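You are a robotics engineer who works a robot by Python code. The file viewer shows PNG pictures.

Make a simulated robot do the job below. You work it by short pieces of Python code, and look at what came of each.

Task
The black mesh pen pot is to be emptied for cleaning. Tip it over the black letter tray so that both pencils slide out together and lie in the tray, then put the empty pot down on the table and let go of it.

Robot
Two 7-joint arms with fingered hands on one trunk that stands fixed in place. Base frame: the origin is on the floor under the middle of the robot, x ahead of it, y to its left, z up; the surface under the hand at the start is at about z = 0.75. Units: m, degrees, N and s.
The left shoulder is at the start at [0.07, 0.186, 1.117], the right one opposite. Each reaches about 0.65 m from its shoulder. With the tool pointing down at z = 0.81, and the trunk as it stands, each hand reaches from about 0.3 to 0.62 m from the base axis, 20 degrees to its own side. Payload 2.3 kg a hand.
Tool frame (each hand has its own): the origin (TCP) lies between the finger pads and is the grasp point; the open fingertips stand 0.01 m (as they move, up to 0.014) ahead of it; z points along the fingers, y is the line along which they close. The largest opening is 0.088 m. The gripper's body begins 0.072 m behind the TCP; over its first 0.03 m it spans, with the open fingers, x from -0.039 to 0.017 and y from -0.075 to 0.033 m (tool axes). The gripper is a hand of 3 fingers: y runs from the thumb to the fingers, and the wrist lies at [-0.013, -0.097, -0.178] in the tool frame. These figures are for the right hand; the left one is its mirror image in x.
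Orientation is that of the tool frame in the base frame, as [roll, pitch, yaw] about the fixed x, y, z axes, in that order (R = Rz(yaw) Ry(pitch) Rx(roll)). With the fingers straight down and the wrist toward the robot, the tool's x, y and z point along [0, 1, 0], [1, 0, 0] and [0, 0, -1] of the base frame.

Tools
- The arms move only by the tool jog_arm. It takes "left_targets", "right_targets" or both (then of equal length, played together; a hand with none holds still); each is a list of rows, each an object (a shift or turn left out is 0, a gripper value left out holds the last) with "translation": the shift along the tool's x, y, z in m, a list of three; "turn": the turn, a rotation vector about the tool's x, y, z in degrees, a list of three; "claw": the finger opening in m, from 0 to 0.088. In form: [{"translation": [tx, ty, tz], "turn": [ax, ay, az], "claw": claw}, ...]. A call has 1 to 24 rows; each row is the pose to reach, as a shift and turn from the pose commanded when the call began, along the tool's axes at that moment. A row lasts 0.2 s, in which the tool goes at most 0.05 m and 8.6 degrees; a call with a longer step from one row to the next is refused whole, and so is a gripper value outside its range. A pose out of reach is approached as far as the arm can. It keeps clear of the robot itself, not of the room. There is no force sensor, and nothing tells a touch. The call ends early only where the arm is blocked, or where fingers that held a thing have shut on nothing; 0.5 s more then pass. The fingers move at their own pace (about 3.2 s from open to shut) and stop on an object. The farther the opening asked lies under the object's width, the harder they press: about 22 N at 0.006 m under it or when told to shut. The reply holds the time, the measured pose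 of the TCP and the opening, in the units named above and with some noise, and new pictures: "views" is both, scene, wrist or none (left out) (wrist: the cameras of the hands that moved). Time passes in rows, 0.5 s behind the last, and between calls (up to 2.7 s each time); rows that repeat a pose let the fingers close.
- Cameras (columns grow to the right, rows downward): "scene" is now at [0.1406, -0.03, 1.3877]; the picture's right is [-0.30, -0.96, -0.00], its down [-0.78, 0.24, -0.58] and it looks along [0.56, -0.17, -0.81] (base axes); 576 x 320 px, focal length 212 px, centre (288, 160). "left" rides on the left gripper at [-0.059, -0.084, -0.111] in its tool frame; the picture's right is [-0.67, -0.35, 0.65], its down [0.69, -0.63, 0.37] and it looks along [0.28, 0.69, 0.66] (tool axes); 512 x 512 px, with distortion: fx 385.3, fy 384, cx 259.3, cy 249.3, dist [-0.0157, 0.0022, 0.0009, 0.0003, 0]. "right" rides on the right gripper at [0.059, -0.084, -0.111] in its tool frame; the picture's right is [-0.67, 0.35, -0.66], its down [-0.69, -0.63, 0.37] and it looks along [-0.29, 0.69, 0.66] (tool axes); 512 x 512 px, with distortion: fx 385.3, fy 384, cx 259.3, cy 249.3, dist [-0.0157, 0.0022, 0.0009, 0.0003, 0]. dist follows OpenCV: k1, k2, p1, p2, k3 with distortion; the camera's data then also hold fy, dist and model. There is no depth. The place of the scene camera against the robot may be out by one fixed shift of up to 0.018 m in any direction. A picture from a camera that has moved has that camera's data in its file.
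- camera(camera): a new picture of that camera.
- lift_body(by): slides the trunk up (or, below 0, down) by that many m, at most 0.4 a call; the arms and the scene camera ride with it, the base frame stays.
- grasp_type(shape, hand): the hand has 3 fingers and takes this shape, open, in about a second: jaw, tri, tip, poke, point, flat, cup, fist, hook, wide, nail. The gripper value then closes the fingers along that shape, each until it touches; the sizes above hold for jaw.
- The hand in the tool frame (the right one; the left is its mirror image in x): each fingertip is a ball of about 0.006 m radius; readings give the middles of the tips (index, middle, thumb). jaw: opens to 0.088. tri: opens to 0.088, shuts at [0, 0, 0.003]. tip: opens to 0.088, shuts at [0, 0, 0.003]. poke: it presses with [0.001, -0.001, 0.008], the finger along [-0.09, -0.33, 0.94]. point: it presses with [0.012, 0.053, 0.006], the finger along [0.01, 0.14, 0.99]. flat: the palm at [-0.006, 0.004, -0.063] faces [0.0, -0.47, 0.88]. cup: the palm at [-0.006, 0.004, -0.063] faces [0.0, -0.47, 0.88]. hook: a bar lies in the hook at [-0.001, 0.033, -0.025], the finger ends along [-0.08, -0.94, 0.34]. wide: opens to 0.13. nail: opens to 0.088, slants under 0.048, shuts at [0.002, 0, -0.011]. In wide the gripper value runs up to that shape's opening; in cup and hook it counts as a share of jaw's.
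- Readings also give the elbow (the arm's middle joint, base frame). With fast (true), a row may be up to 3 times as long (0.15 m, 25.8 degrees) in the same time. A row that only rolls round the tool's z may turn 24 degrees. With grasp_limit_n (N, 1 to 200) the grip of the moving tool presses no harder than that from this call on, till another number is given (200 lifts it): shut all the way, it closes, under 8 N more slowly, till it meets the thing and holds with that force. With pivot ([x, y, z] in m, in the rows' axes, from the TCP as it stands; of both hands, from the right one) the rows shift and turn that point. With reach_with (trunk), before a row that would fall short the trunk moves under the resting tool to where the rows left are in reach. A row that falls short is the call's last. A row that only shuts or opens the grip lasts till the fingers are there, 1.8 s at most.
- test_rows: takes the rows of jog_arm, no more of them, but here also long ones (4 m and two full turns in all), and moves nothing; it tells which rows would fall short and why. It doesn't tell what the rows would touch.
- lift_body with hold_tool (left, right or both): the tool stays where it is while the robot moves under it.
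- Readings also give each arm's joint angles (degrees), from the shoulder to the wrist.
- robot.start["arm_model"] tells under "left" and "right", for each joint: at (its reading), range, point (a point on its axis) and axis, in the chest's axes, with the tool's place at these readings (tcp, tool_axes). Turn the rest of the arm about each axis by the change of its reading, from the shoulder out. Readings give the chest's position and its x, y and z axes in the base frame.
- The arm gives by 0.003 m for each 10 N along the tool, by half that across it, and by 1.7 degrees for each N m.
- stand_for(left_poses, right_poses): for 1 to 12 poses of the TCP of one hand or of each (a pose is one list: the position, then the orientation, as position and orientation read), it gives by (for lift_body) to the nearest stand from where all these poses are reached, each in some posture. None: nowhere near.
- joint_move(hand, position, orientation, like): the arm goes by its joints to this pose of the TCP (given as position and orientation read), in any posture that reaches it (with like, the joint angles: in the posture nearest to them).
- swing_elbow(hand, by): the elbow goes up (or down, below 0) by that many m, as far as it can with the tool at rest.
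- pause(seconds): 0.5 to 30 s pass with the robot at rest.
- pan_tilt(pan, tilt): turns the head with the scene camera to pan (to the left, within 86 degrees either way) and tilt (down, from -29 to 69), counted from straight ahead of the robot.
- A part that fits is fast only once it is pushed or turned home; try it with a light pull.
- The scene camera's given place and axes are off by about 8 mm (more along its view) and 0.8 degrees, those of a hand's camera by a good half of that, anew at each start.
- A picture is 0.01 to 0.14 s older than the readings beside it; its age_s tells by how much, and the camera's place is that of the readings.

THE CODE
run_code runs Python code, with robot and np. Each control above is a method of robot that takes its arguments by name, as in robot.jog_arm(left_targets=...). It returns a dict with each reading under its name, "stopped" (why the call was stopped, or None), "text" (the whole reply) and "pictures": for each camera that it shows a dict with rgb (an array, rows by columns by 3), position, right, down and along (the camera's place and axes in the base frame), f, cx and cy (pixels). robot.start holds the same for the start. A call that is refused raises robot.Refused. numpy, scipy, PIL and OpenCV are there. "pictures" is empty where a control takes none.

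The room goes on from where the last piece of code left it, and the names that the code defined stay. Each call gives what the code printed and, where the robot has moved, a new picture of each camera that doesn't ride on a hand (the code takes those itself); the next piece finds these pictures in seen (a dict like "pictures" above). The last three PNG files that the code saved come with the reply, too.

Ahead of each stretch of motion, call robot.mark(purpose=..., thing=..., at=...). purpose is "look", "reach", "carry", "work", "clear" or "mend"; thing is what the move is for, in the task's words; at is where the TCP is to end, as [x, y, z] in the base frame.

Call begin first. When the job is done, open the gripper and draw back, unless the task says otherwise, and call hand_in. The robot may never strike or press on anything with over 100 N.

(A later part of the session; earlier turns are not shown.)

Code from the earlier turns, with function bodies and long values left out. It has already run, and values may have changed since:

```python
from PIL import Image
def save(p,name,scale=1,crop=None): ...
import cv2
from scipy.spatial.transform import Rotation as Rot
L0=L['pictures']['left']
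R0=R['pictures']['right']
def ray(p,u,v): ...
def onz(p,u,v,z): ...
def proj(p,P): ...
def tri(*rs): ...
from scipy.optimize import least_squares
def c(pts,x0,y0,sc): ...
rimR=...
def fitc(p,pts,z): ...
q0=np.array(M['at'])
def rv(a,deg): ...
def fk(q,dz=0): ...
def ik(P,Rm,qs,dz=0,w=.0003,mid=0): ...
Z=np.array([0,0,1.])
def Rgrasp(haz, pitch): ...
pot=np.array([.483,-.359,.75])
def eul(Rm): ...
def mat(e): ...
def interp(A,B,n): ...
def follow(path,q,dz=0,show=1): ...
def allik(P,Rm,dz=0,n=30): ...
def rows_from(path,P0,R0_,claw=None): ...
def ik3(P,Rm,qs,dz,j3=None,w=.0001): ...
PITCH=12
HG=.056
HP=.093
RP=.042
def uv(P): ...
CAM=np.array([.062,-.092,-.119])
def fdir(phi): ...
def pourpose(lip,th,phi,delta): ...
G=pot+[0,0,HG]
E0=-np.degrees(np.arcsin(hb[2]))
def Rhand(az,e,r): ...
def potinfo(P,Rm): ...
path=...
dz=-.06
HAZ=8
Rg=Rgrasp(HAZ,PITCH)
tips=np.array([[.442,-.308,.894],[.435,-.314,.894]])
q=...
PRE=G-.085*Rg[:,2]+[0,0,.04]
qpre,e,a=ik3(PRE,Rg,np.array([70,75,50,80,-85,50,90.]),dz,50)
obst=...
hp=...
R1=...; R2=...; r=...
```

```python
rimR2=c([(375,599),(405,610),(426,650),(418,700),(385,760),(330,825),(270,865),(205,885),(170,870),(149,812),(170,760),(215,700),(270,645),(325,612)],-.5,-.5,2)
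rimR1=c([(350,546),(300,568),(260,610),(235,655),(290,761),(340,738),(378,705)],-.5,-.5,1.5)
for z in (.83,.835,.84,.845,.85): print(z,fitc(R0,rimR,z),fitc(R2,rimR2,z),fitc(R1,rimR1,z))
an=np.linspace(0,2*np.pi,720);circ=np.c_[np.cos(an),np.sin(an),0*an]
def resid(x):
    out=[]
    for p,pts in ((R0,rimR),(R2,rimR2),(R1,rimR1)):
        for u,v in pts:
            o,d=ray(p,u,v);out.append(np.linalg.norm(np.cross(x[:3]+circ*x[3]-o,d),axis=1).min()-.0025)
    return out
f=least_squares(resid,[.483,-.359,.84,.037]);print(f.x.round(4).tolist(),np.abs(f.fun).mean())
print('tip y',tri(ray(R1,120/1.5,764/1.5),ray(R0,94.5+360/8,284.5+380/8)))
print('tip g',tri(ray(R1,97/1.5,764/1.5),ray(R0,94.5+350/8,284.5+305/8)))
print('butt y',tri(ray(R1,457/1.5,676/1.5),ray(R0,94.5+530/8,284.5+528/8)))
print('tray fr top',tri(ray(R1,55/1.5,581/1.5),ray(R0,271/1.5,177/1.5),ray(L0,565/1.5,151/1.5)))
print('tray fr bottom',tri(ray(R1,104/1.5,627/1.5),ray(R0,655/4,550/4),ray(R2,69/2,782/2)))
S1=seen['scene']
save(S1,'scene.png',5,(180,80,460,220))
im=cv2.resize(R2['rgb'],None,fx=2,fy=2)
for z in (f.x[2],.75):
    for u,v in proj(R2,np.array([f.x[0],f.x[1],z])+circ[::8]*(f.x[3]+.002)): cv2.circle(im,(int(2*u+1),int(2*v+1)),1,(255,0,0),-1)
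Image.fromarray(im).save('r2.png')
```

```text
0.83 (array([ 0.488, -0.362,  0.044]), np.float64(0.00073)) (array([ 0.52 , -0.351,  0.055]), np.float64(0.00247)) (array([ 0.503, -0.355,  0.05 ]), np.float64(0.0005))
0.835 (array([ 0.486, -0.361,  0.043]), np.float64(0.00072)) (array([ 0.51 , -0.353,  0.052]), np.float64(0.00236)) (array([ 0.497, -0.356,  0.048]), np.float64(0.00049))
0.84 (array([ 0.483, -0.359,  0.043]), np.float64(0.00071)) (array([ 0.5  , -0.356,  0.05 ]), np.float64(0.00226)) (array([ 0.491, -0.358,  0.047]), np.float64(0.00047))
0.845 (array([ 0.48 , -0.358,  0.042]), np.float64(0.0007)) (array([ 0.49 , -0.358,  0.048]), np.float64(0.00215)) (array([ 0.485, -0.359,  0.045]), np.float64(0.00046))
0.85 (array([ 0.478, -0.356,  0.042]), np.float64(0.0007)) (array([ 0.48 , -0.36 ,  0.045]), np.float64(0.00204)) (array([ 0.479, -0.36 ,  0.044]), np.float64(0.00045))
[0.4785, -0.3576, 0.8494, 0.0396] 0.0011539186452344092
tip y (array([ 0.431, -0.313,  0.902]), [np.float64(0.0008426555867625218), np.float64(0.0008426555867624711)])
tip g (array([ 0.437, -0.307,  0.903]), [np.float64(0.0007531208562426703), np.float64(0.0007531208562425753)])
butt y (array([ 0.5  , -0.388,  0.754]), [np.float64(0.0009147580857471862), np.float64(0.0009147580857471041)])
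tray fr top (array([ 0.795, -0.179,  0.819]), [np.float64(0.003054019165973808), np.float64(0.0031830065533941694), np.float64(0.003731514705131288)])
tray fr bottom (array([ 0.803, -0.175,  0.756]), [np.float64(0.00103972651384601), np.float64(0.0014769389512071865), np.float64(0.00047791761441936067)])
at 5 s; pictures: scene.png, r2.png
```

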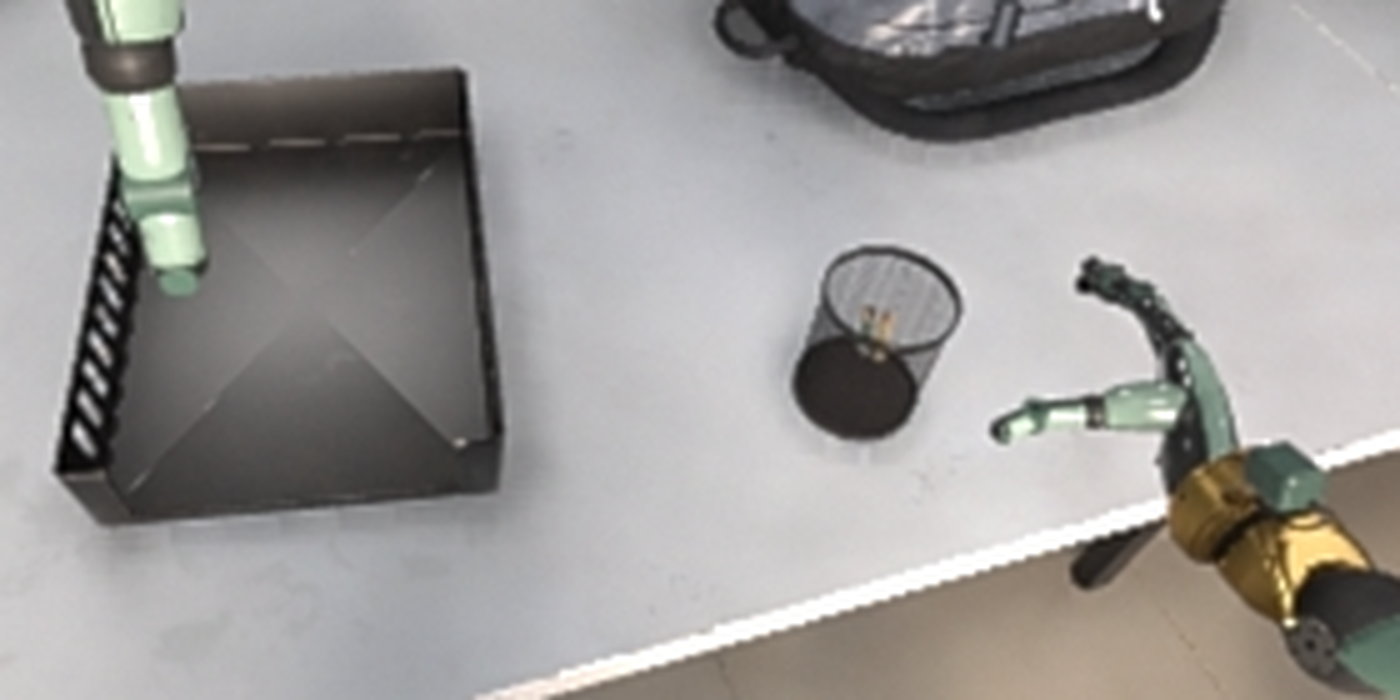

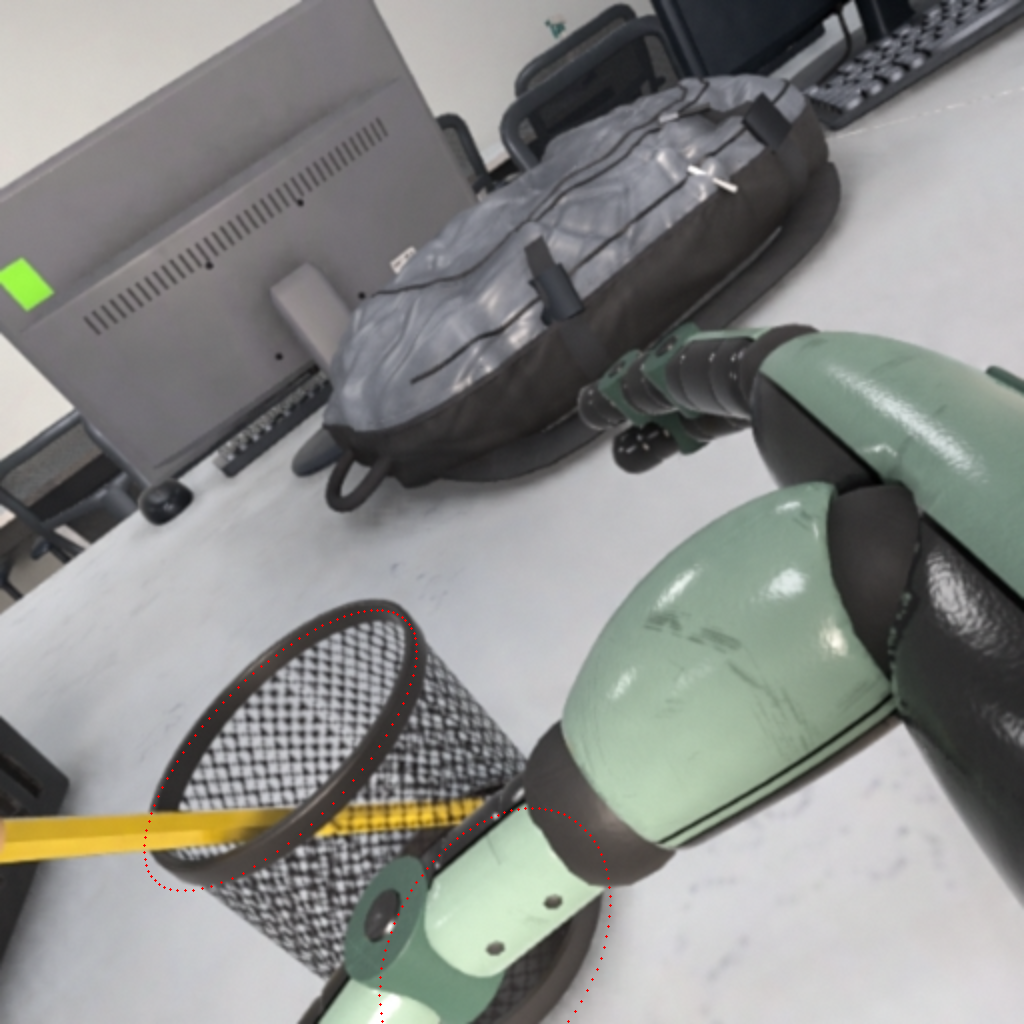

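```python
pot=np.array([.479,-.358,.75]);HP=.10;RP=.041
G=pot+[0,0,HG]+.004*fdir(HAZ+28.6)
def cur(r): return np.array(r['right_position']),mat(r['right_orientation'])
Pc,Rc=cur(r)
def bez(pts,t):
    pts=[np.array(p,float) for p in pts]
    while len(pts)>1: pts=[a+(b-a)*t for a,b in zip(pts,pts[1:])]
    return pts[0]
sm=lambda t:t*t*(3-2*t)
app=[(bez([Pc,G-.055*Rg[:,2],G],sm(t)),Rg) for t in np.linspace(0,1,9)[1:]]
way=[(G+[0,0,.03],Rg),(G+[.015,.02,.075],Rg)]
for x,y,z,az,e,ro in ((.54,-.26,.915,8,8,0),(.60,-.15,.925,6,11,20),(.628,-.095,.912,3,13,55),(.64,-.065,.888,1,15,85),(.644,-.048,.878,0,17,110),(.644,-.035,.882,-1,19,135),(.665,-.11,.915,0,17,145)):
    way.append((np.array([x,y,z]),Rhand(az,e,ro)))
print(robot.test_rows(right_targets=rows_from(app+way,Pc,Rc))['text'])
```

```text
every row is in reach
right fingertips at the last pose, as now bent (base frame): [[0.695, -0.047, 0.937], [0.698, -0.056, 0.947], [0.613, -0.155, 0.902]]
at 5 s; pictures: scene
```

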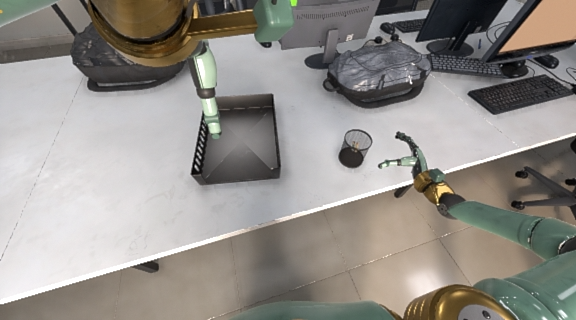

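```python
def show(r):
    for k in ('stopped','clock','right_position','right_orientation','right_gripper_width','right_fingertips','right_joint angles','right_elbow','chest position'): print(k,r[k])
def go(path,claw=None,**kw):
    global Pc,Rc
    r=robot.jog_arm(right_targets=rows_from(path,Pc,Rc,claw),views='both',**kw)
    Pc,Rc=path[-1]
    P,Rm=cur(r);print('err',(P-Pc).round(4).tolist(),np.degrees(Rot.from_matrix(Rm@Rc.T).as_rotvec()))
    show(r);return r
robot.mark(purpose='reach',thing='black mesh pen pot',at=G.tolist())
r=go(app,[.128]*6+[.12,.112])
R3=r['pictures']['right'];save(R3,'r3.png',1.5);save(r['pictures']['scene'],'scene.png',8,(310,110,440,210))
```

```text
err [-0.0026, 0.0025, -0.0002] [-0.05  -0.037  0.007]
stopped None
clock 8.2
right_position [0.4796, -0.3531, 0.8058]
right_orientation [179.7, -78.0, 36.9]
right_gripper_width 0.1093
right_fingertips [[0.0052, 0.0583, -0.003], [-0.0101, 0.0599, -0.0032], [-0.0002, -0.0584, -0.0037]]
right_joint angles [74.3, 66.9, 45.7, 82.6, -65.1, 51.9, 70.1]
right_elbow [0.1664, -0.3898, 1.0146]
chest position [0.0033, -0.0035, 1.0579]
at 8 s; pictures: scene, r3.png, scene.png
```

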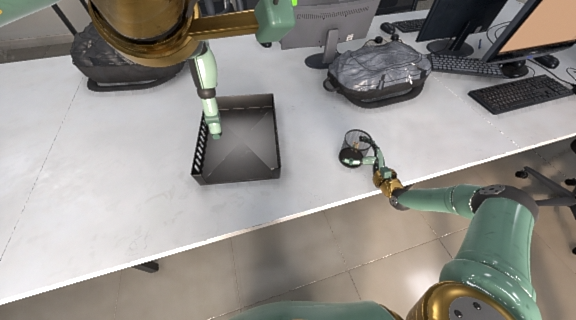

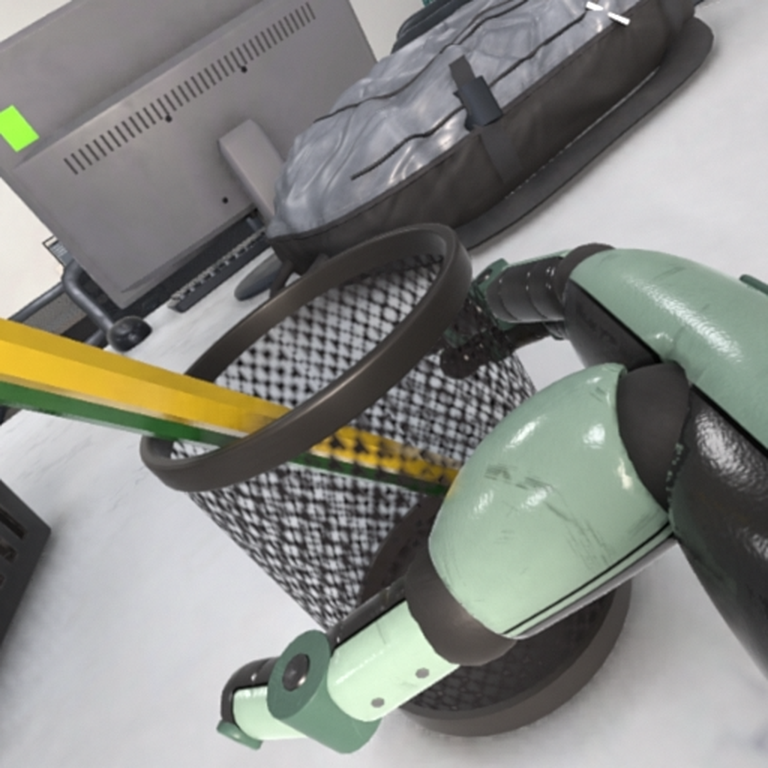

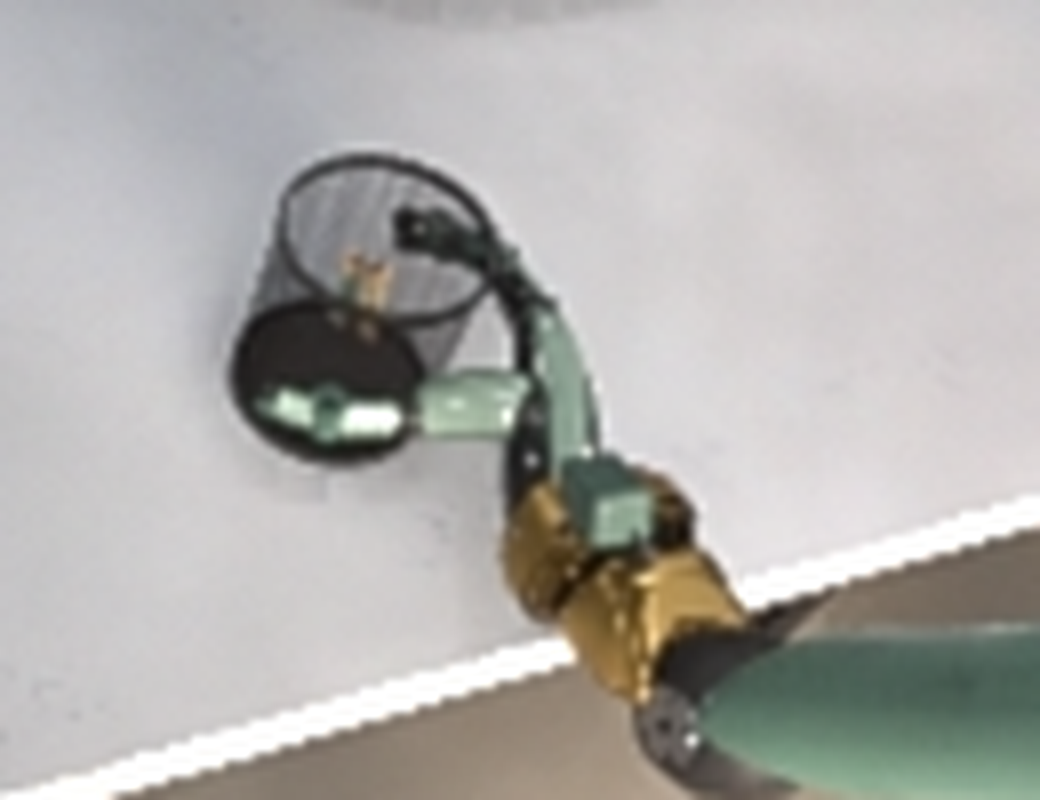

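```python
rimR3=c([(425,222),(452,228),(472,270),(465,300),(420,360),(340,428),(260,475),(190,492),(160,480),(139,445),(190,370),(260,308),(340,255),(390,230)],-.5,-.5,1.5)
def resid(x,sets):
    out=[]
    for p,pts in sets:
        ring=np.r_[x[:3]+circ[::4]*x[3],x[:3]+circ[::4]*x[3]-[0,0,.006]]
        hull=cv2.convexHull(proj(p,ring).astype(np.float32))
        for u,v in pts: out.append(cv2.pointPolygonTest(hull,(float(u),float(v)),True))
    return out
for sets in ([(R0,rimR),(R2,rimR2),(R1,rimR1),(R3,rimR3)],[(R2,rimR2),(R3,rimR3)]):
    f=least_squares(resid,[.479,-.358,.852,.041],args=(sets,),diff_step=1e-3);print(f.x.round(4).tolist(),np.abs(f.fun).mean())
P,Rm=cur(r)
print('pot centre in tool',Rm.T@(np.array([*f.x[:2],P[2]])-P))
print(proj(R3,P+np.array(r['right_fingertips'])@Rm.T)*1.5)
```

```text
[0.4807, -0.3597, 0.8503, 0.0417] 1.6339971375475568
[0.482, -0.36, 0.8499, 0.0422] 1.6405439486898477
pot centre in tool [-0.     0.007 -0.002]
[[436.726 331.024]
 [468.878 360.912]
 [270.911 724.96 ]]
at 8 s; pictures: none, as the robot has not moved
```

```python
Pc=P.copy();Rc=Rg.copy()
G=Pc+.005*Rg[:,1]+.001*fdir(HAZ+28.6)
robot.mark(purpose='reach',thing='black mesh pen pot',at=G.tolist())
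r=go([(G,Rg),(G,Rg)],[.102,0.0],grasp_limit_n=16)
R4=r['pictures']['right'];save(R4,'r3.png',1.5);save(r['pictures']['scene'],'scene.png',8,(310,110,440,210))
```

```text
err [0.0023, -0.0002, 0.0005] [ 0.017  0.012 -0.102]
stopped None
clock 10.4
right_position [0.4857, -0.3567, 0.8063]
right_orientation [-179.9, -78.0, 36.4]
right_gripper_width 0.079
right_fingertips [[0.0055, 0.0475, 0.0018], [-0.0091, 0.0442, 0.0041], [0.0003, -0.0463, 0.0028]]
right_joint angles [74.3, 66.2, 45.7, 80.8, -65.5, 51.3, 71.5]
right_elbow [0.1683, -0.3896, 1.0121]
chest position [0.0034, -0.0036, 1.0579]
at 10 s; pictures: scene, r3.png, scene.png
```

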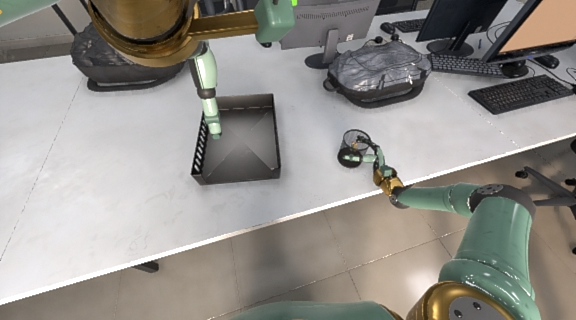

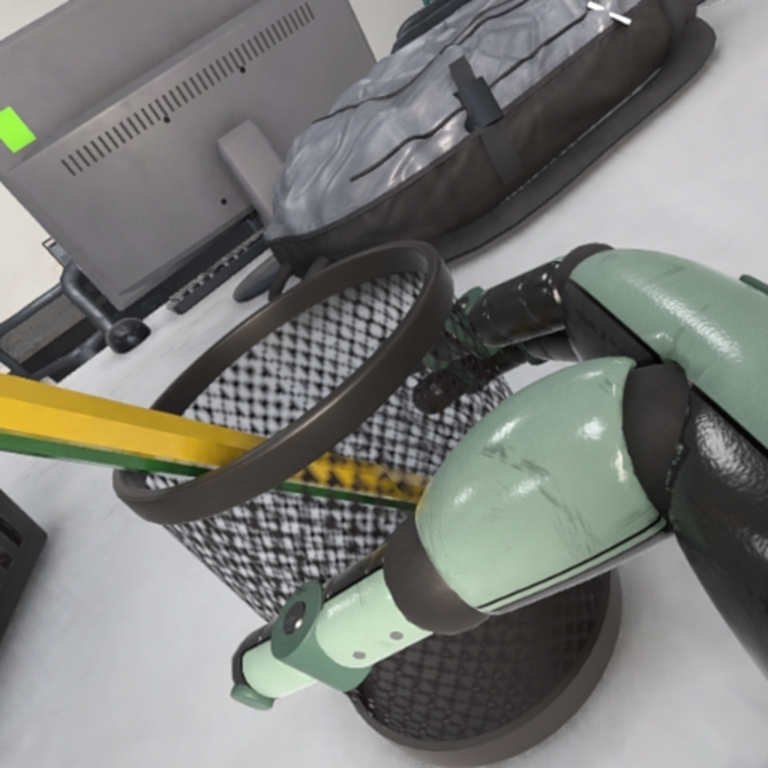

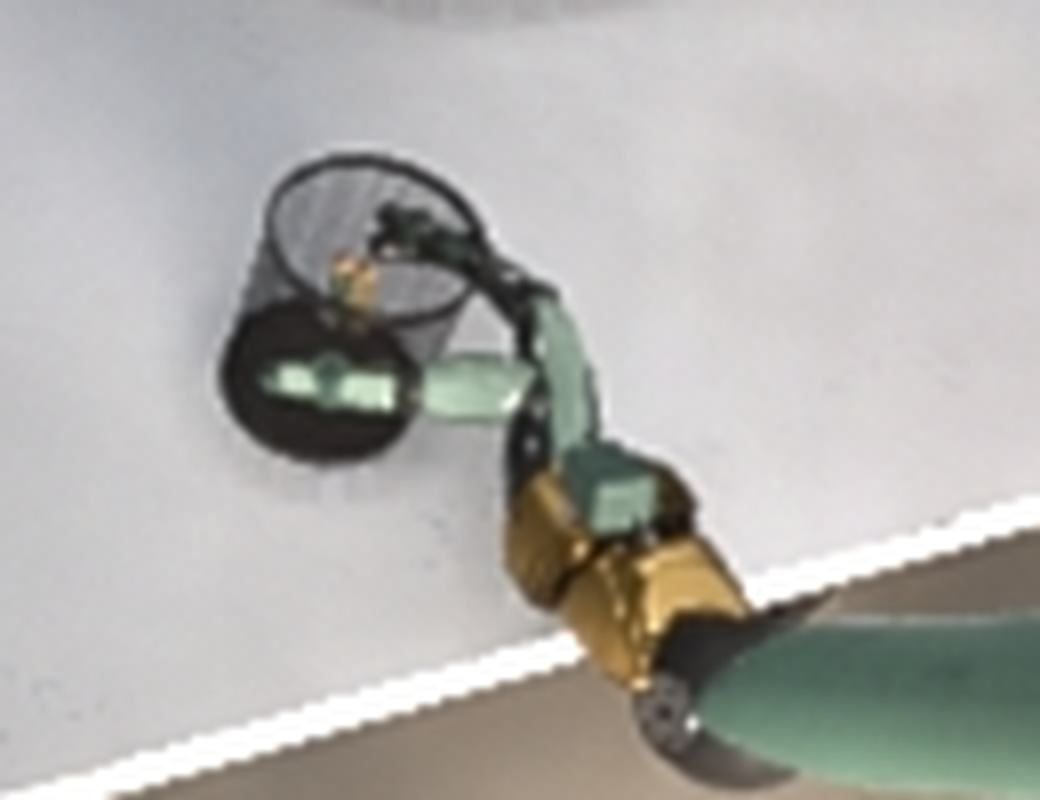

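```python
rimR4=c([(405,240),(435,247),(453,285),(447,320),(400,385),(320,455),(240,505),(165,524),(130,510),(112,478),(165,390),(240,325),(320,272),(370,248)],-.5,-.5,1.5)
baseR4=c([(622,600),(612,660),(570,725),(510,760),(460,767),(400,752),(355,715)],-.5,-.5,1.5)
baseR3=c([(631,595),(622,645),(580,695),(520,728),(470,735),(420,725)],-.5,-.5,1.5)
def potres(x,p,rim,base,H=.098,Rr=.042):
    Rp=Rot.from_rotvec([x[3]-1,x[4]-1,0]).as_matrix();out=[]
    for pts,zs in ((rim,(0,-.006)),(base,(-H,-H+.006))):
        ring=np.concatenate([(circ[::4]*Rr+[0,0,z])@Rp.T+x[:3] for z in zs])
        hull=cv2.convexHull(proj(p,ring).astype(np.float32))
        for u,v in pts: out.append(cv2.pointPolygonTest(hull,(float(u),float(v)),True))
    return out
for p,a,b in ((R3,rimR3,baseR3),(R4,rimR4,baseR4)):
    f=least_squares(potres,[.48,-.358,.85,1,1],args=(p,a,b),diff_step=1e-3)
    ax=Rot.from_rotvec([f.x[3]-1,f.x[4]-1,0]).apply(Z)
    print(f.x[:3].round(4).tolist(),ax,np.abs(f.fun).mean())
P,Rm=cur(r);print(Rm.T@(f.x[:3]-ax*.044-P))
Gm=P.copy()
```

```text
[0.4805, -0.3601, 0.85] [-0.001  0.008  1.   ] 0.7883567745195411
[0.481, -0.3549, 0.8503] [-0.004 -0.     1.   ] 0.76249883877255
[-0.001 -0.004 -0.003]
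at 10 s; pictures: none, as the robot has not moved
```

```python
from scipy.interpolate import PchipInterpolator
def ease(n,a=.25):
    t=np.linspace(0,1,1001);v=np.minimum(1,np.minimum(t,1-t)/a)+.05;sx=np.cumsum(v);sx=(sx-sx[0])/(sx[-1]-sx[0])
    return np.interp(np.linspace(0,1,n+1)[1:],t,sx)
def topose(w): return (np.array(w[:3]),Rhand(*w[3:]))
def report(path):
    prev=(Pc,Rc)
    for P,Rm in path:
        pi=potinfo(P,Rm)
        print(P,'step',np.linalg.norm(P-prev[0]).round(3),np.degrees(Rot.from_matrix(Rm@prev[1].T).magnitude()).round(1),'tilt',pi[0],pi[1],'lip',uv(pi[2]),'bot',uv(pi[3]),'cam',uv(P+Rm@CAM));prev=(P,Rm)
Pc=Gm.copy()
W0=[*Gm,HAZ,E0,0];W1=[.612,-.125,.915,5,9,0]
carry=[topose(bez([W0,[Gm[0],Gm[1],.90,HAZ,E0,0],[.53,-.28,.92,7,E0,0],W1],t)) for t in ease(15)]
report(carry)
print(robot.test_rows(right_targets=rows_from(carry,Pc,Rc))['text'])
robot.mark(purpose='carry',thing='black mesh pen pot',at=W1[:3])
r=go(carry)
R5=r['pictures']['right'];save(R5,'r3.png',1.5);save(r['pictures']['scene'],'scene.png',5,(180,60,400,210))
L1=robot.camera(camera='left')['pictures']['left'];save(L1,'l.png',1.5)
```

```text
[ 0.486 -0.357  0.811] step 0.004 0.0 tilt 0.0 8.0 lip [ 0.07  -0.356  0.855] bot [ 0.07  -0.356  0.755] cam [-0.074 -0.373  0.896]
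[ 0.486 -0.356  0.821] step 0.01 0.0 tilt 0.0 8.0 lip [ 0.103 -0.344  0.865] bot [ 0.103 -0.344  0.765] cam [-0.073 -0.372  0.906]
[ 0.487 -0.354  0.835] step 0.015 0.0 tilt 0.0 8.0 lip [ 0.104 -0.342  0.879] bot [ 0.104 -0.342  0.779] cam [-0.072 -0.369  0.921]
[ 0.491 -0.348  0.853] step 0.019 0.1 tilt 0.0 8.0 lip [ 0.106 -0.335  0.897] bot [ 0.106 -0.335  0.797] cam [-0.07  -0.363  0.938]
[ 0.496 -0.338  0.869] step 0.02 0.1 tilt 0.0 8.0 lip [ 0.11  -0.325  0.913] bot [ 0.11  -0.325  0.813] cam [-0.067 -0.352  0.955]
[ 0.503 -0.325  0.882] step 0.02 0.2 tilt 0.0 7.0 lip [ 0.115 -0.311  0.926] bot [ 0.115 -0.311  0.826] cam [-0.062 -0.337  0.968]
[ 0.513 -0.309  0.893] step 0.022 0.2 tilt 0.0 7.0 lip [ 0.121 -0.293  0.937] bot [ 0.12  -0.293  0.837] cam [-0.056 -0.318  0.979]
[ 0.524 -0.288  0.902] step 0.025 0.3 tilt 0.0 7.0 lip [ 0.128 -0.271  0.945] bot [ 0.128 -0.271  0.845] cam [-0.049 -0.296  0.988]
[ 0.537 -0.264  0.908] step 0.028 0.4 tilt 1.0 7.0 lip [ 0.137 -0.245  0.952] bot [ 0.136 -0.245  0.852] cam [-0.04  -0.269  0.995]
[ 0.552 -0.237  0.912] step 0.031 0.4 tilt 1.0 6.0 lip [ 0.146 -0.216  0.956] bot [ 0.145 -0.216  0.856] cam [-0.03  -0.238  0.999]
[ 0.569 -0.206  0.915] step 0.035 0.5 tilt 1.0 6.0 lip [ 0.157 -0.182  0.958] bot [ 0.155 -0.183  0.858] cam [-0.02  -0.204  1.003]
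[ 0.586 -0.174  0.916] step 0.036 0.6 tilt 1.0 5.0 lip [ 0.168 -0.148  0.959] bot [ 0.166 -0.149  0.859] cam [-0.008 -0.168  1.005]
[ 0.599 -0.149  0.916] step 0.029 0.5 tilt 2.0 5.0 lip [ 0.177 -0.12   0.958] bot [ 0.174 -0.121  0.858] cam [ 0.001 -0.139  1.005]
[ 0.608 -0.132  0.915] step 0.019 0.3 tilt 2.0 5.0 lip [ 0.183 -0.102  0.958] bot [ 0.179 -0.103  0.858] cam [ 0.006 -0.121  1.005]
[ 0.612 -0.125  0.915] step 0.008 0.1 tilt 2.0 5.0 lip [ 0.185 -0.095  0.957] bot [ 0.181 -0.096  0.858] cam [ 0.009 -0.113  1.005]
every row is in reach
right fingertips at the last pose, as now bent (base frame): [[0.64, -0.161, 0.918], [0.636, -0.16, 0.905], [0.587, -0.085, 0.915]]
err [-0.0004, -0.0002, -0.0003] [-0.074 -0.049  0.103]
stopped None
clock 13.9
right_position [0.6116, -0.1252, 0.9147]
right_orientation [-176.1, -76.1, 29.9]
right_gripper_width 0.0777
right_fingertips [[0.0052, 0.0446, 0.0044], [-0.0102, 0.042, 0.0034], [-0.0012, -0.0455, 0.0035]]
right_joint angles [93.9, 27.5, 55.6, 85.0, -0.2, 57.4, 23.3]
right_elbow [0.2813, -0.2751, 1.0595]
chest position [0.005, -0.0012, 1.0559]
at 14 s; pictures: scene, r3.png, scene.png, l.png
```

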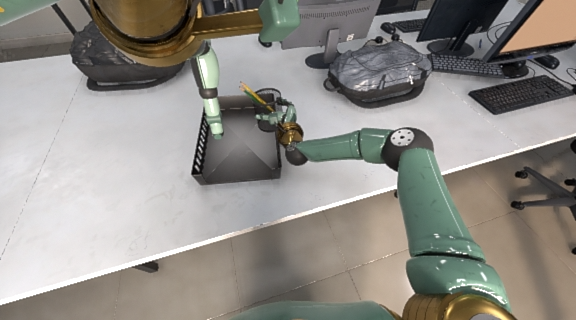

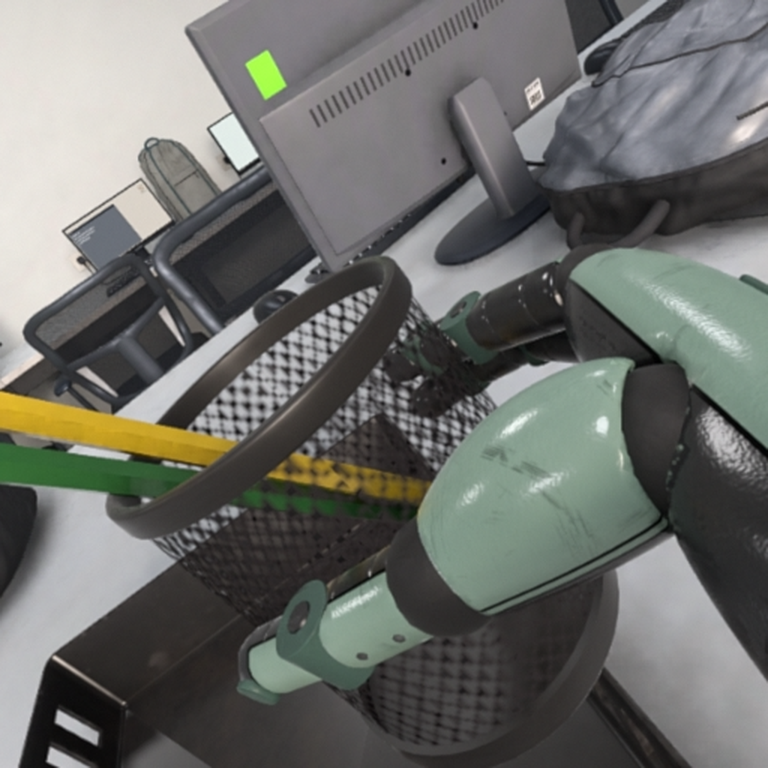

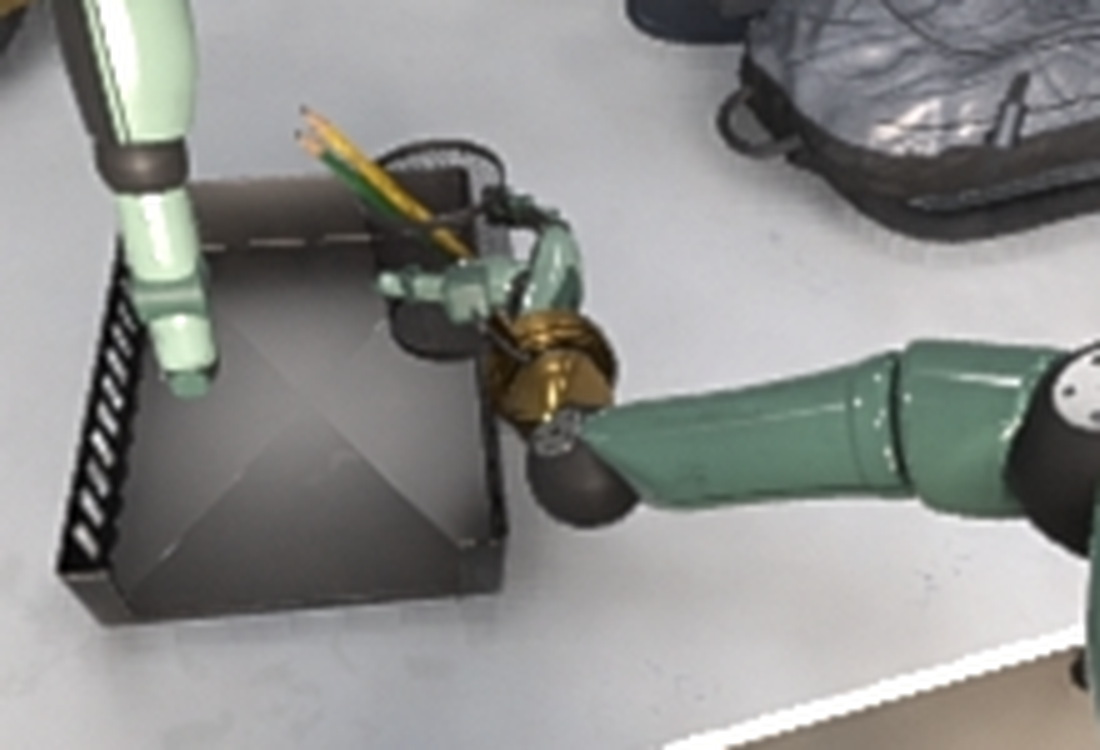

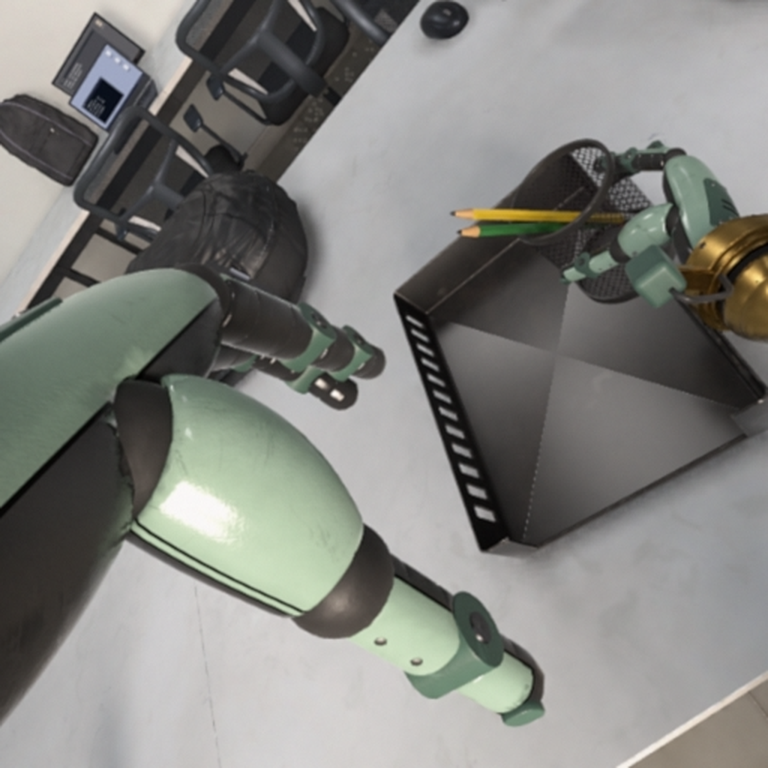

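```python
save(R4,'a.png',3,(50,140,430,512));save(R5,'b.png',3,(50,140,430,512))
rimR5=c([(370,256),(395,261),(412,295),(405,330),(360,395),(290,465),(220,518),(155,539),(122,528),(106,500),(160,415),(230,350),(300,292),(340,268)],-.5,-.5,1.5)
baseR5=c([(619,600),(608,660),(566,722),(505,762),(395,758),(352,722)],-.5,-.5,1.5)
def potfit(p,a,b,r):
    P,Rm=cur(r);p=dict(p)
    T=Rg@Rm.T
    p['position']=T@(p['position']-P)+Gm
    for k in ('right','down','along'): p[k]=T@p[k]
    f=least_squares(potres,[.48,-.358,.85,1,1],args=(p,a,b),diff_step=1e-3)
    ax=Rot.from_rotvec([f.x[3]-1,f.x[4]-1,0]).apply(Z)
    print('centre tool',(Rg.T@(f.x[:3]-ax*.044-Gm)).round(4).tolist(),'axis tool',Rg.T@ax,'tilt',np.degrees(np.arccos(ax[2])).round(1),np.abs(f.fun).mean())
    return Rg.T@(f.x[:3]-ax*.044-Gm),Rg.T@ax
potfit(R5,rimR5,baseR5,r)
save(L1,'l.png',5,(290,75,512,240))
```

```text
centre tool [-0.0006, -0.0035, 0.0036] axis tool [ 0.991 -0.007 -0.134] tilt 4.3 1.791640769836254
at 14 s; pictures: a.png, b.png, l.png
```

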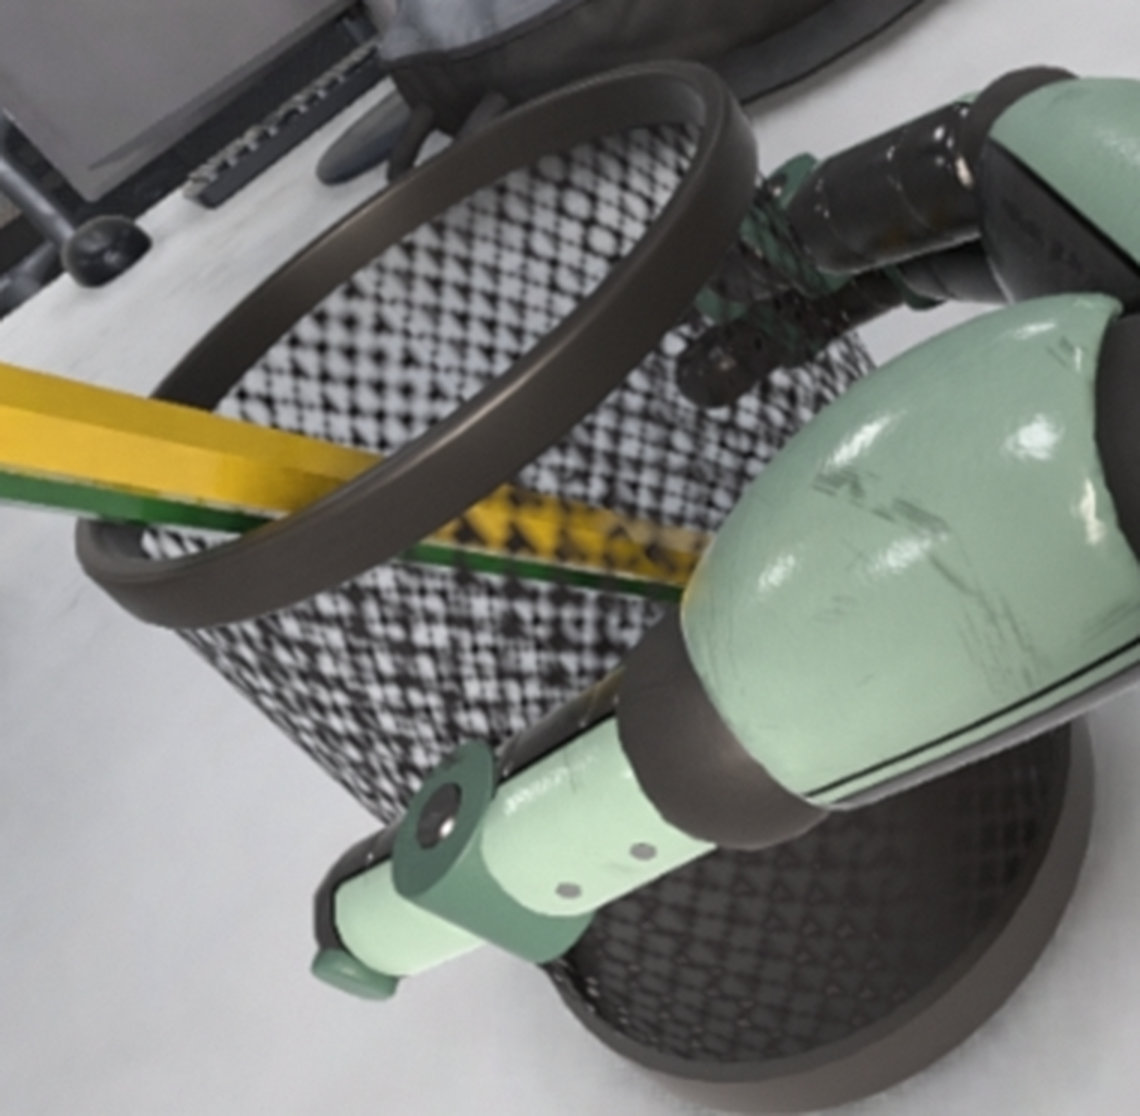

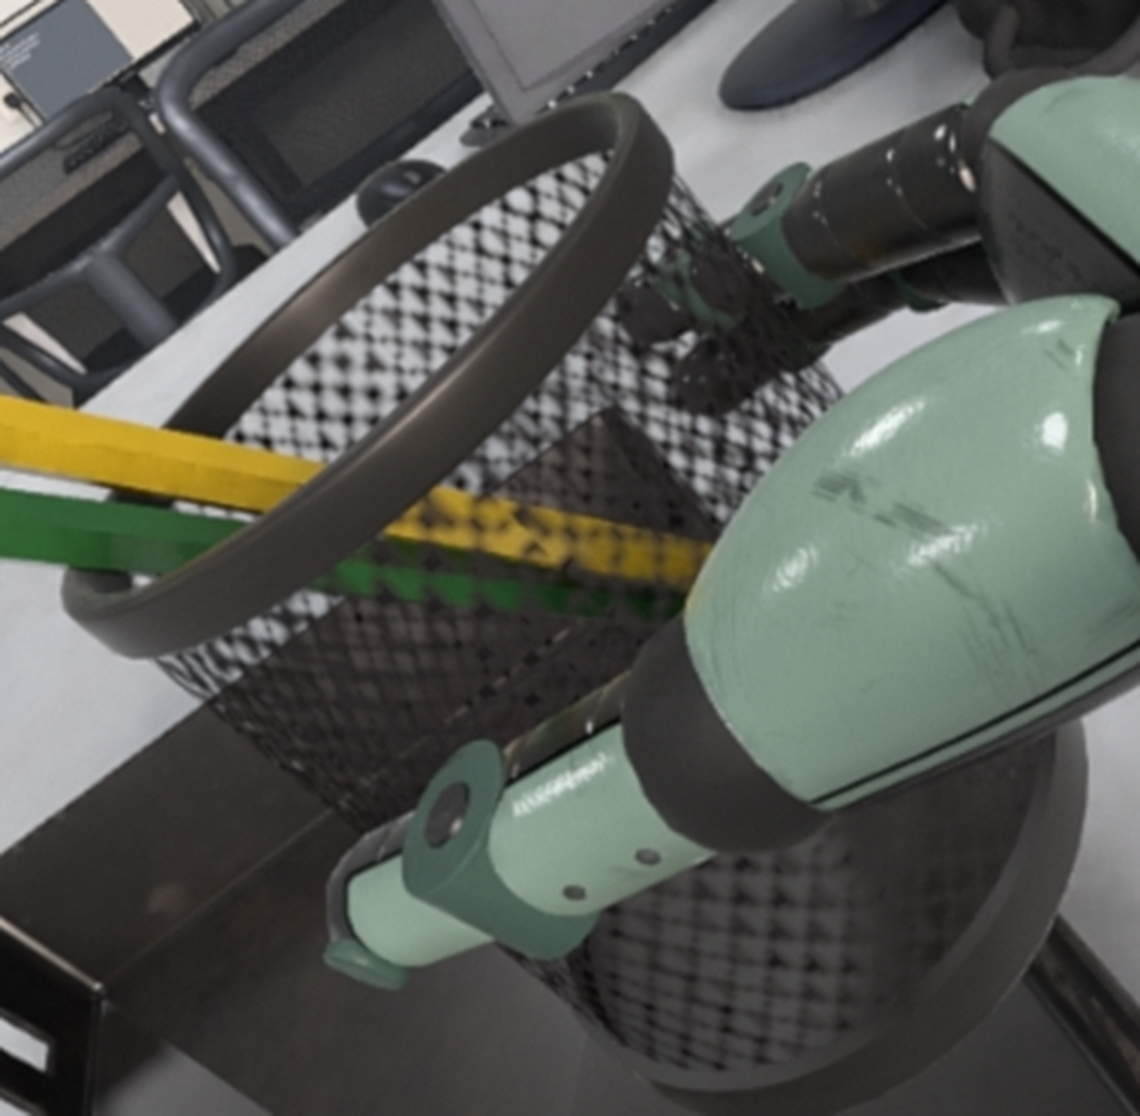

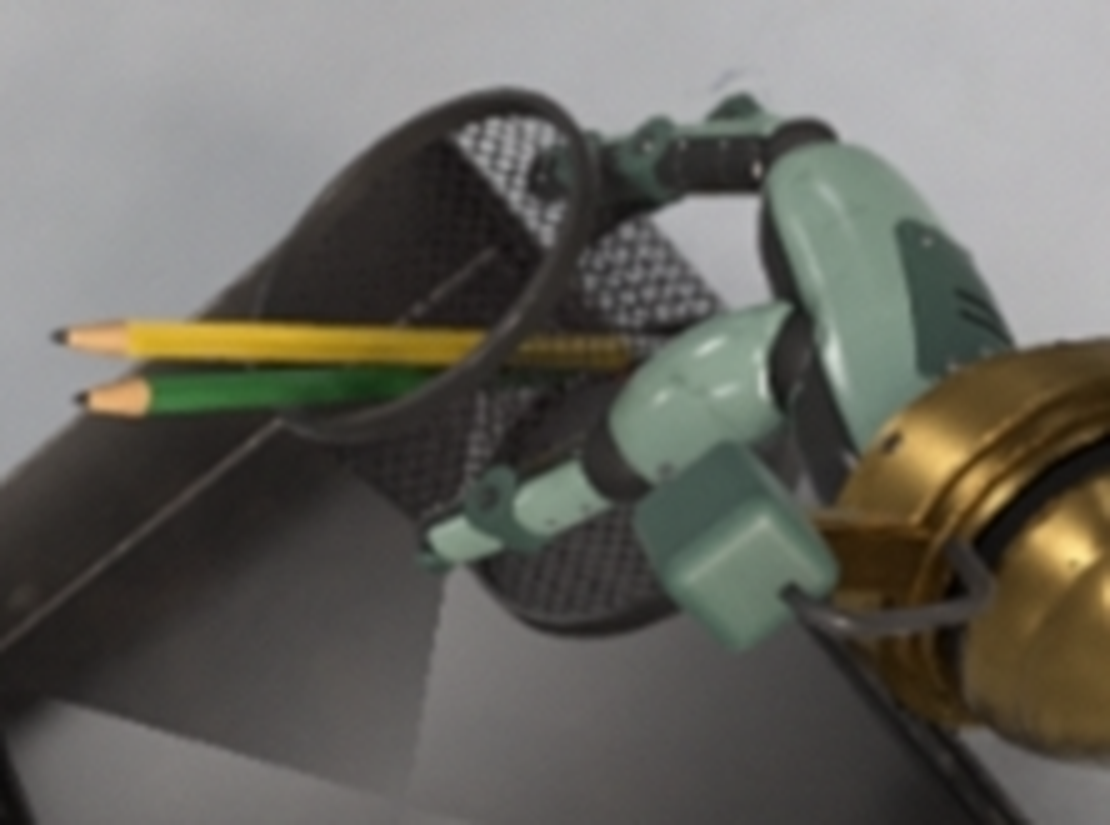

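```python
q_=robot.camera(camera='right');R6=q_['pictures']['right'];print({k:v for k,v in q_.items() if k!='pictures'})
def flow(A,B,pts):
    a=cv2.cvtColor(A['rgb'],cv2.COLOR_RGB2GRAY);b=cv2.cvtColor(B['rgb'],cv2.COLOR_RGB2GRAY)
    p0=np.array(pts,np.float32).reshape(-1,1,2)
    p1,st,er=cv2.calcOpticalFlowPyrLK(a,b,p0,None,winSize=(21,21),maxLevel=2)
    return (p1-p0).reshape(-1,2)
print(flow(R5,R6,np.array([(395,261),(106,500),(340,330),(220,420),(612,650),(330,420)])/1.5))
save(R6,'b.png',3,(50,140,430,512))
P,Rm=cur(r);ft=P+np.array(r['right_fingertips'])@Rm.T
print('tips R',(proj(R5,ft)+.5-[50,140])*3)
print('tips L',(proj(L1,ft)+.5-[290,75])*5)
```

```text
{'stopped': None, 'text': 'taken', 'taken': ''}
[[-0.139 -0.009]
 [ 0.163 -0.091]
 [ 0.033  0.018]
 [ 0.001 -0.023]
 [-0.449  0.992]
 [-0.052 -0.062]]
tips R [[668.048 313.693]
 [731.545 388.553]
 [430.386 891.511]]
tips L [[540.665 161.732]
 [582.86  208.883]
 [433.543 527.759]]
at 14 s; pictures: b.png
```

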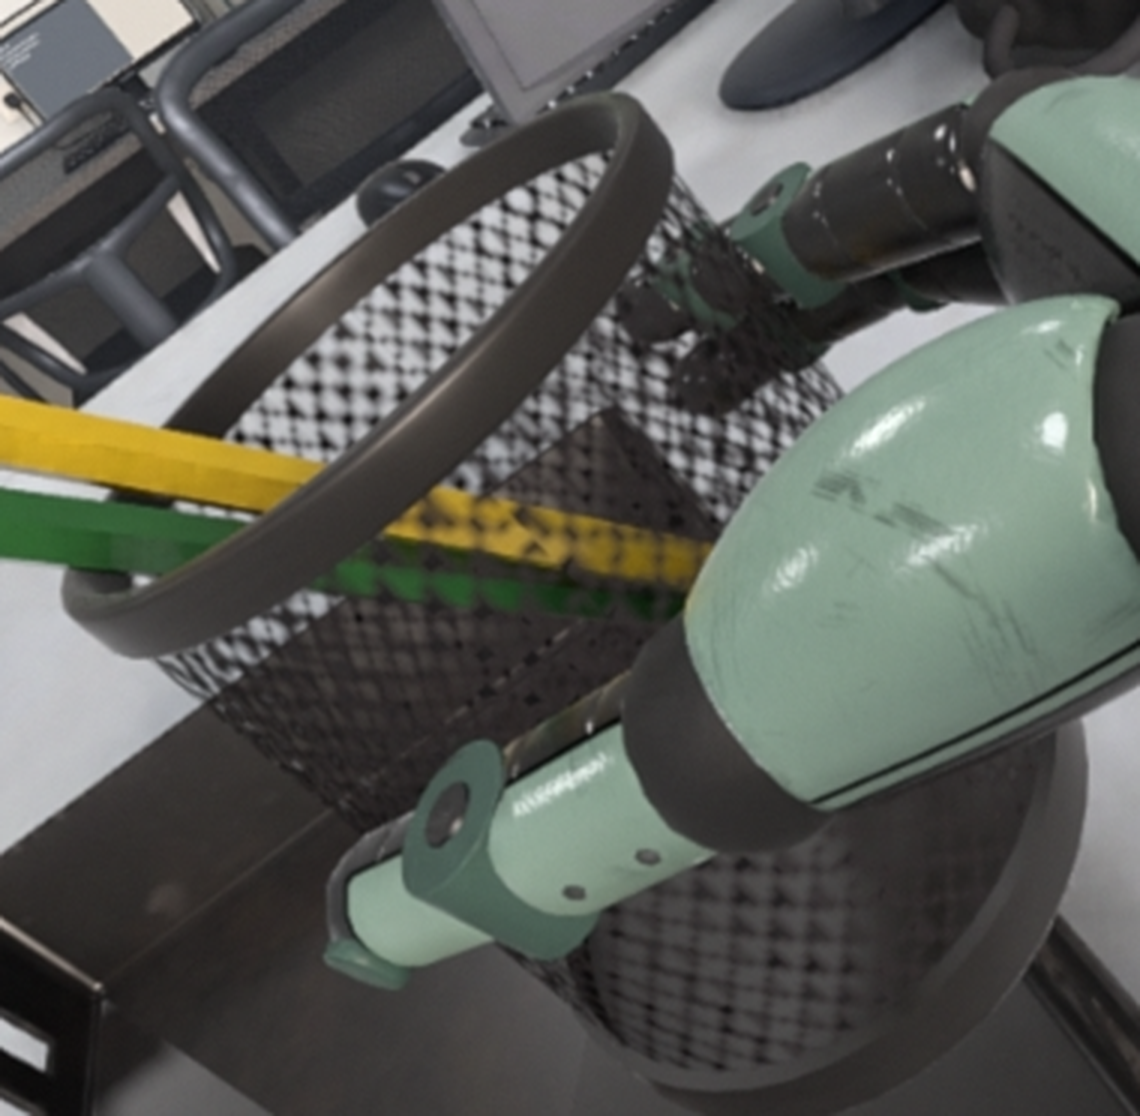

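```python
AXT=np.array([.991,-.007,-.134]);AXT/=np.linalg.norm(AXT)
K=np.array([W1,[.624,-.112,.917,6,11,25],[.638,-.093,.908,7,13,55],[.647,-.066,.884,8,15,85],[.650,-.046,.875,8,17,110],[.650,-.026,.880,7,18,135]])
spl=PchipInterpolator(K[:,5],K)
tip1=[topose(spl(88*t)) for t in ease(17,.2)]
report(tip1+[topose(spl(x)) for x in (100,110,120,135)])
print(robot.test_rows(right_targets=rows_from(tip1+[topose(spl(x)) for x in (100,110,120,135)],Pc,Rc))['text'])
robot.mark(purpose='work',thing='black mesh pen pot',at=tip1[-1][0].tolist())
r=go(tip1)
def pics(r):
    Rr=r['pictures']['right'];save(Rr,'r3.png',1.5);save(r['pictures']['scene'],'scene.png',6,(170,70,340,210))
    Ll=robot.camera(camera='left')['pictures']['left'];save(Ll,'l.png',3.2,(230,75,512,385))
    return Rr,Ll
R7,L2=pics(r)
```

```text
[ 0.613 -0.124  0.915] step 0.001 1.2 tilt 7.0 37.0 lip [ 0.175 -0.072  0.954] bot [ 0.167 -0.081  0.855] cam [ 0.009 -0.111  1.005]
[ 0.614 -0.123  0.916] step 0.002 3.0 tilt 9.0 53.0 lip [ 0.167 -0.062  0.953] bot [ 0.16  -0.076  0.854] cam [ 0.009 -0.106  1.005]
[ 0.616 -0.121  0.916] step 0.003 4.9 tilt 13.0 66.0 lip [ 0.158 -0.053  0.95 ] bot [ 0.153 -0.075  0.853] cam [ 0.01  -0.099  1.003]
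[ 0.619 -0.117  0.917] step 0.004 6.3 tilt 19.0 75.0 lip [ 0.153 -0.045  0.945] bot [ 0.151 -0.077  0.851] cam [ 0.01  -0.089  1.   ]
[ 0.622 -0.114  0.917] step 0.005 6.5 tilt 25.0 80.0 lip [ 0.151 -0.038  0.94 ] bot [ 0.152 -0.08   0.849] cam [ 0.01  -0.08   0.995]
[ 0.625 -0.11   0.917] step 0.005 6.5 tilt 31.0 84.0 lip [ 0.15  -0.032  0.933] bot [ 0.154 -0.083  0.848] cam [ 0.01  -0.071  0.99 ]
[ 0.629 -0.107  0.916] step 0.005 6.5 tilt 37.0 86.0 lip [ 0.149 -0.026  0.926] bot [ 0.157 -0.087  0.846] cam [ 0.01  -0.063  0.983]
[ 0.632 -0.103  0.914] step 0.005 6.5 tilt 44.0 88.0 lip [ 0.149 -0.021  0.917] bot [ 0.161 -0.09   0.845] cam [ 0.01  -0.056  0.975]
[ 0.635 -0.098  0.911] step 0.006 6.5 tilt 50.0 90.0 lip [ 0.15  -0.017  0.908] bot [ 0.165 -0.092  0.844] cam [ 0.01  -0.049  0.966]
[ 0.637 -0.094  0.909] step 0.006 6.5 tilt 56.0 92.0 lip [ 0.15  -0.013  0.899] bot [ 0.169 -0.094  0.843] cam [ 0.01  -0.043  0.956]
[ 0.64  -0.089  0.905] step 0.007 6.5 tilt 62.0 94.0 lip [ 0.15  -0.01   0.889] bot [ 0.172 -0.096  0.843] cam [ 0.009 -0.038  0.946]
[ 0.642 -0.083  0.9  ] step 0.008 6.5 tilt 69.0 95.0 lip [ 0.15  -0.006  0.877] bot [ 0.176 -0.096  0.841] cam [ 0.009 -0.032  0.933]
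[ 0.644 -0.077  0.893] step 0.009 6.5 tilt 75.0 97.0 lip [ 0.15  -0.003  0.865] bot [ 0.18  -0.095  0.839] cam [ 0.008 -0.028  0.92 ]
[ 0.646 -0.071  0.888] step 0.008 6.3 tilt 81.0 99.0 lip [ 0.15  -0.     0.854] bot [ 0.184 -0.093  0.839] cam [ 0.007 -0.024  0.907]
[ 0.647 -0.067  0.885] step 0.005 4.8 tilt 86.0 100.0 lip [0.15  0.001 0.847] bot [ 0.186 -0.092  0.839] cam [ 0.006 -0.022  0.899]
[ 0.647 -0.064  0.883] step 0.003 3.0 tilt 88.0 101.0 lip [0.15  0.002 0.843] bot [ 0.188 -0.091  0.841] cam [ 0.006 -0.021  0.895]
[ 0.648 -0.063  0.883] step 0.001 1.2 tilt 90.0 101.0 lip [0.15  0.002 0.842] bot [ 0.188 -0.091  0.841] cam [ 0.006 -0.021  0.893]
[ 0.649 -0.054  0.877] step 0.011 12.0 tilt 101.0 105.0 lip [0.152 0.002 0.828] bot [ 0.194 -0.086  0.847] cam [ 0.005 -0.019  0.877]
[ 0.65  -0.046  0.875] step 0.008 10.0 tilt 110.0 108.0 lip [0.153 0.002 0.821] bot [ 0.199 -0.08   0.856] cam [ 0.004 -0.02   0.867]
[ 0.65  -0.038  0.876] step 0.008 10.0 tilt 120.0 112.0 lip [0.155 0.001 0.818] bot [ 0.202 -0.072  0.868] cam [ 0.003 -0.022  0.861]
[ 0.65  -0.026  0.88 ] step 0.013 14.8 tilt 133.0 119.0 lip [0.16  0.001 0.82 ] bot [ 0.207 -0.054  0.888] cam [ 0.003 -0.025  0.858]
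every row is in reach
right fingertips at the last pose, as now bent (base frame): [[0.674, 0.008, 0.892], [0.676, -0.002, 0.903], [0.626, -0.06, 0.861]]
err [-0.0009, 0.0002, 0.0008] [-0.014 -0.099 -0.179]
stopped None
clock 18.2
right_position [0.6466, -0.0633, 0.8833]
right_orientation [133.5, 4.6, 95.1]
right_gripper_width 0.0804
right_fingertips [[0.004, 0.0463, 0.0041], [-0.0092, 0.0419, 0.005], [-0.0001, -0.0465, 0.0033]]
right_joint angles [98.8, -2.9, 24.3, 58.7, 6.4, 44.4, -32.5]
right_elbow [0.2977, -0.1667, 1.0696]
chest position [0.0064, -0.001, 1.0563]
at 18 s; pictures: scene, r3.png, scene.png, l.png
```

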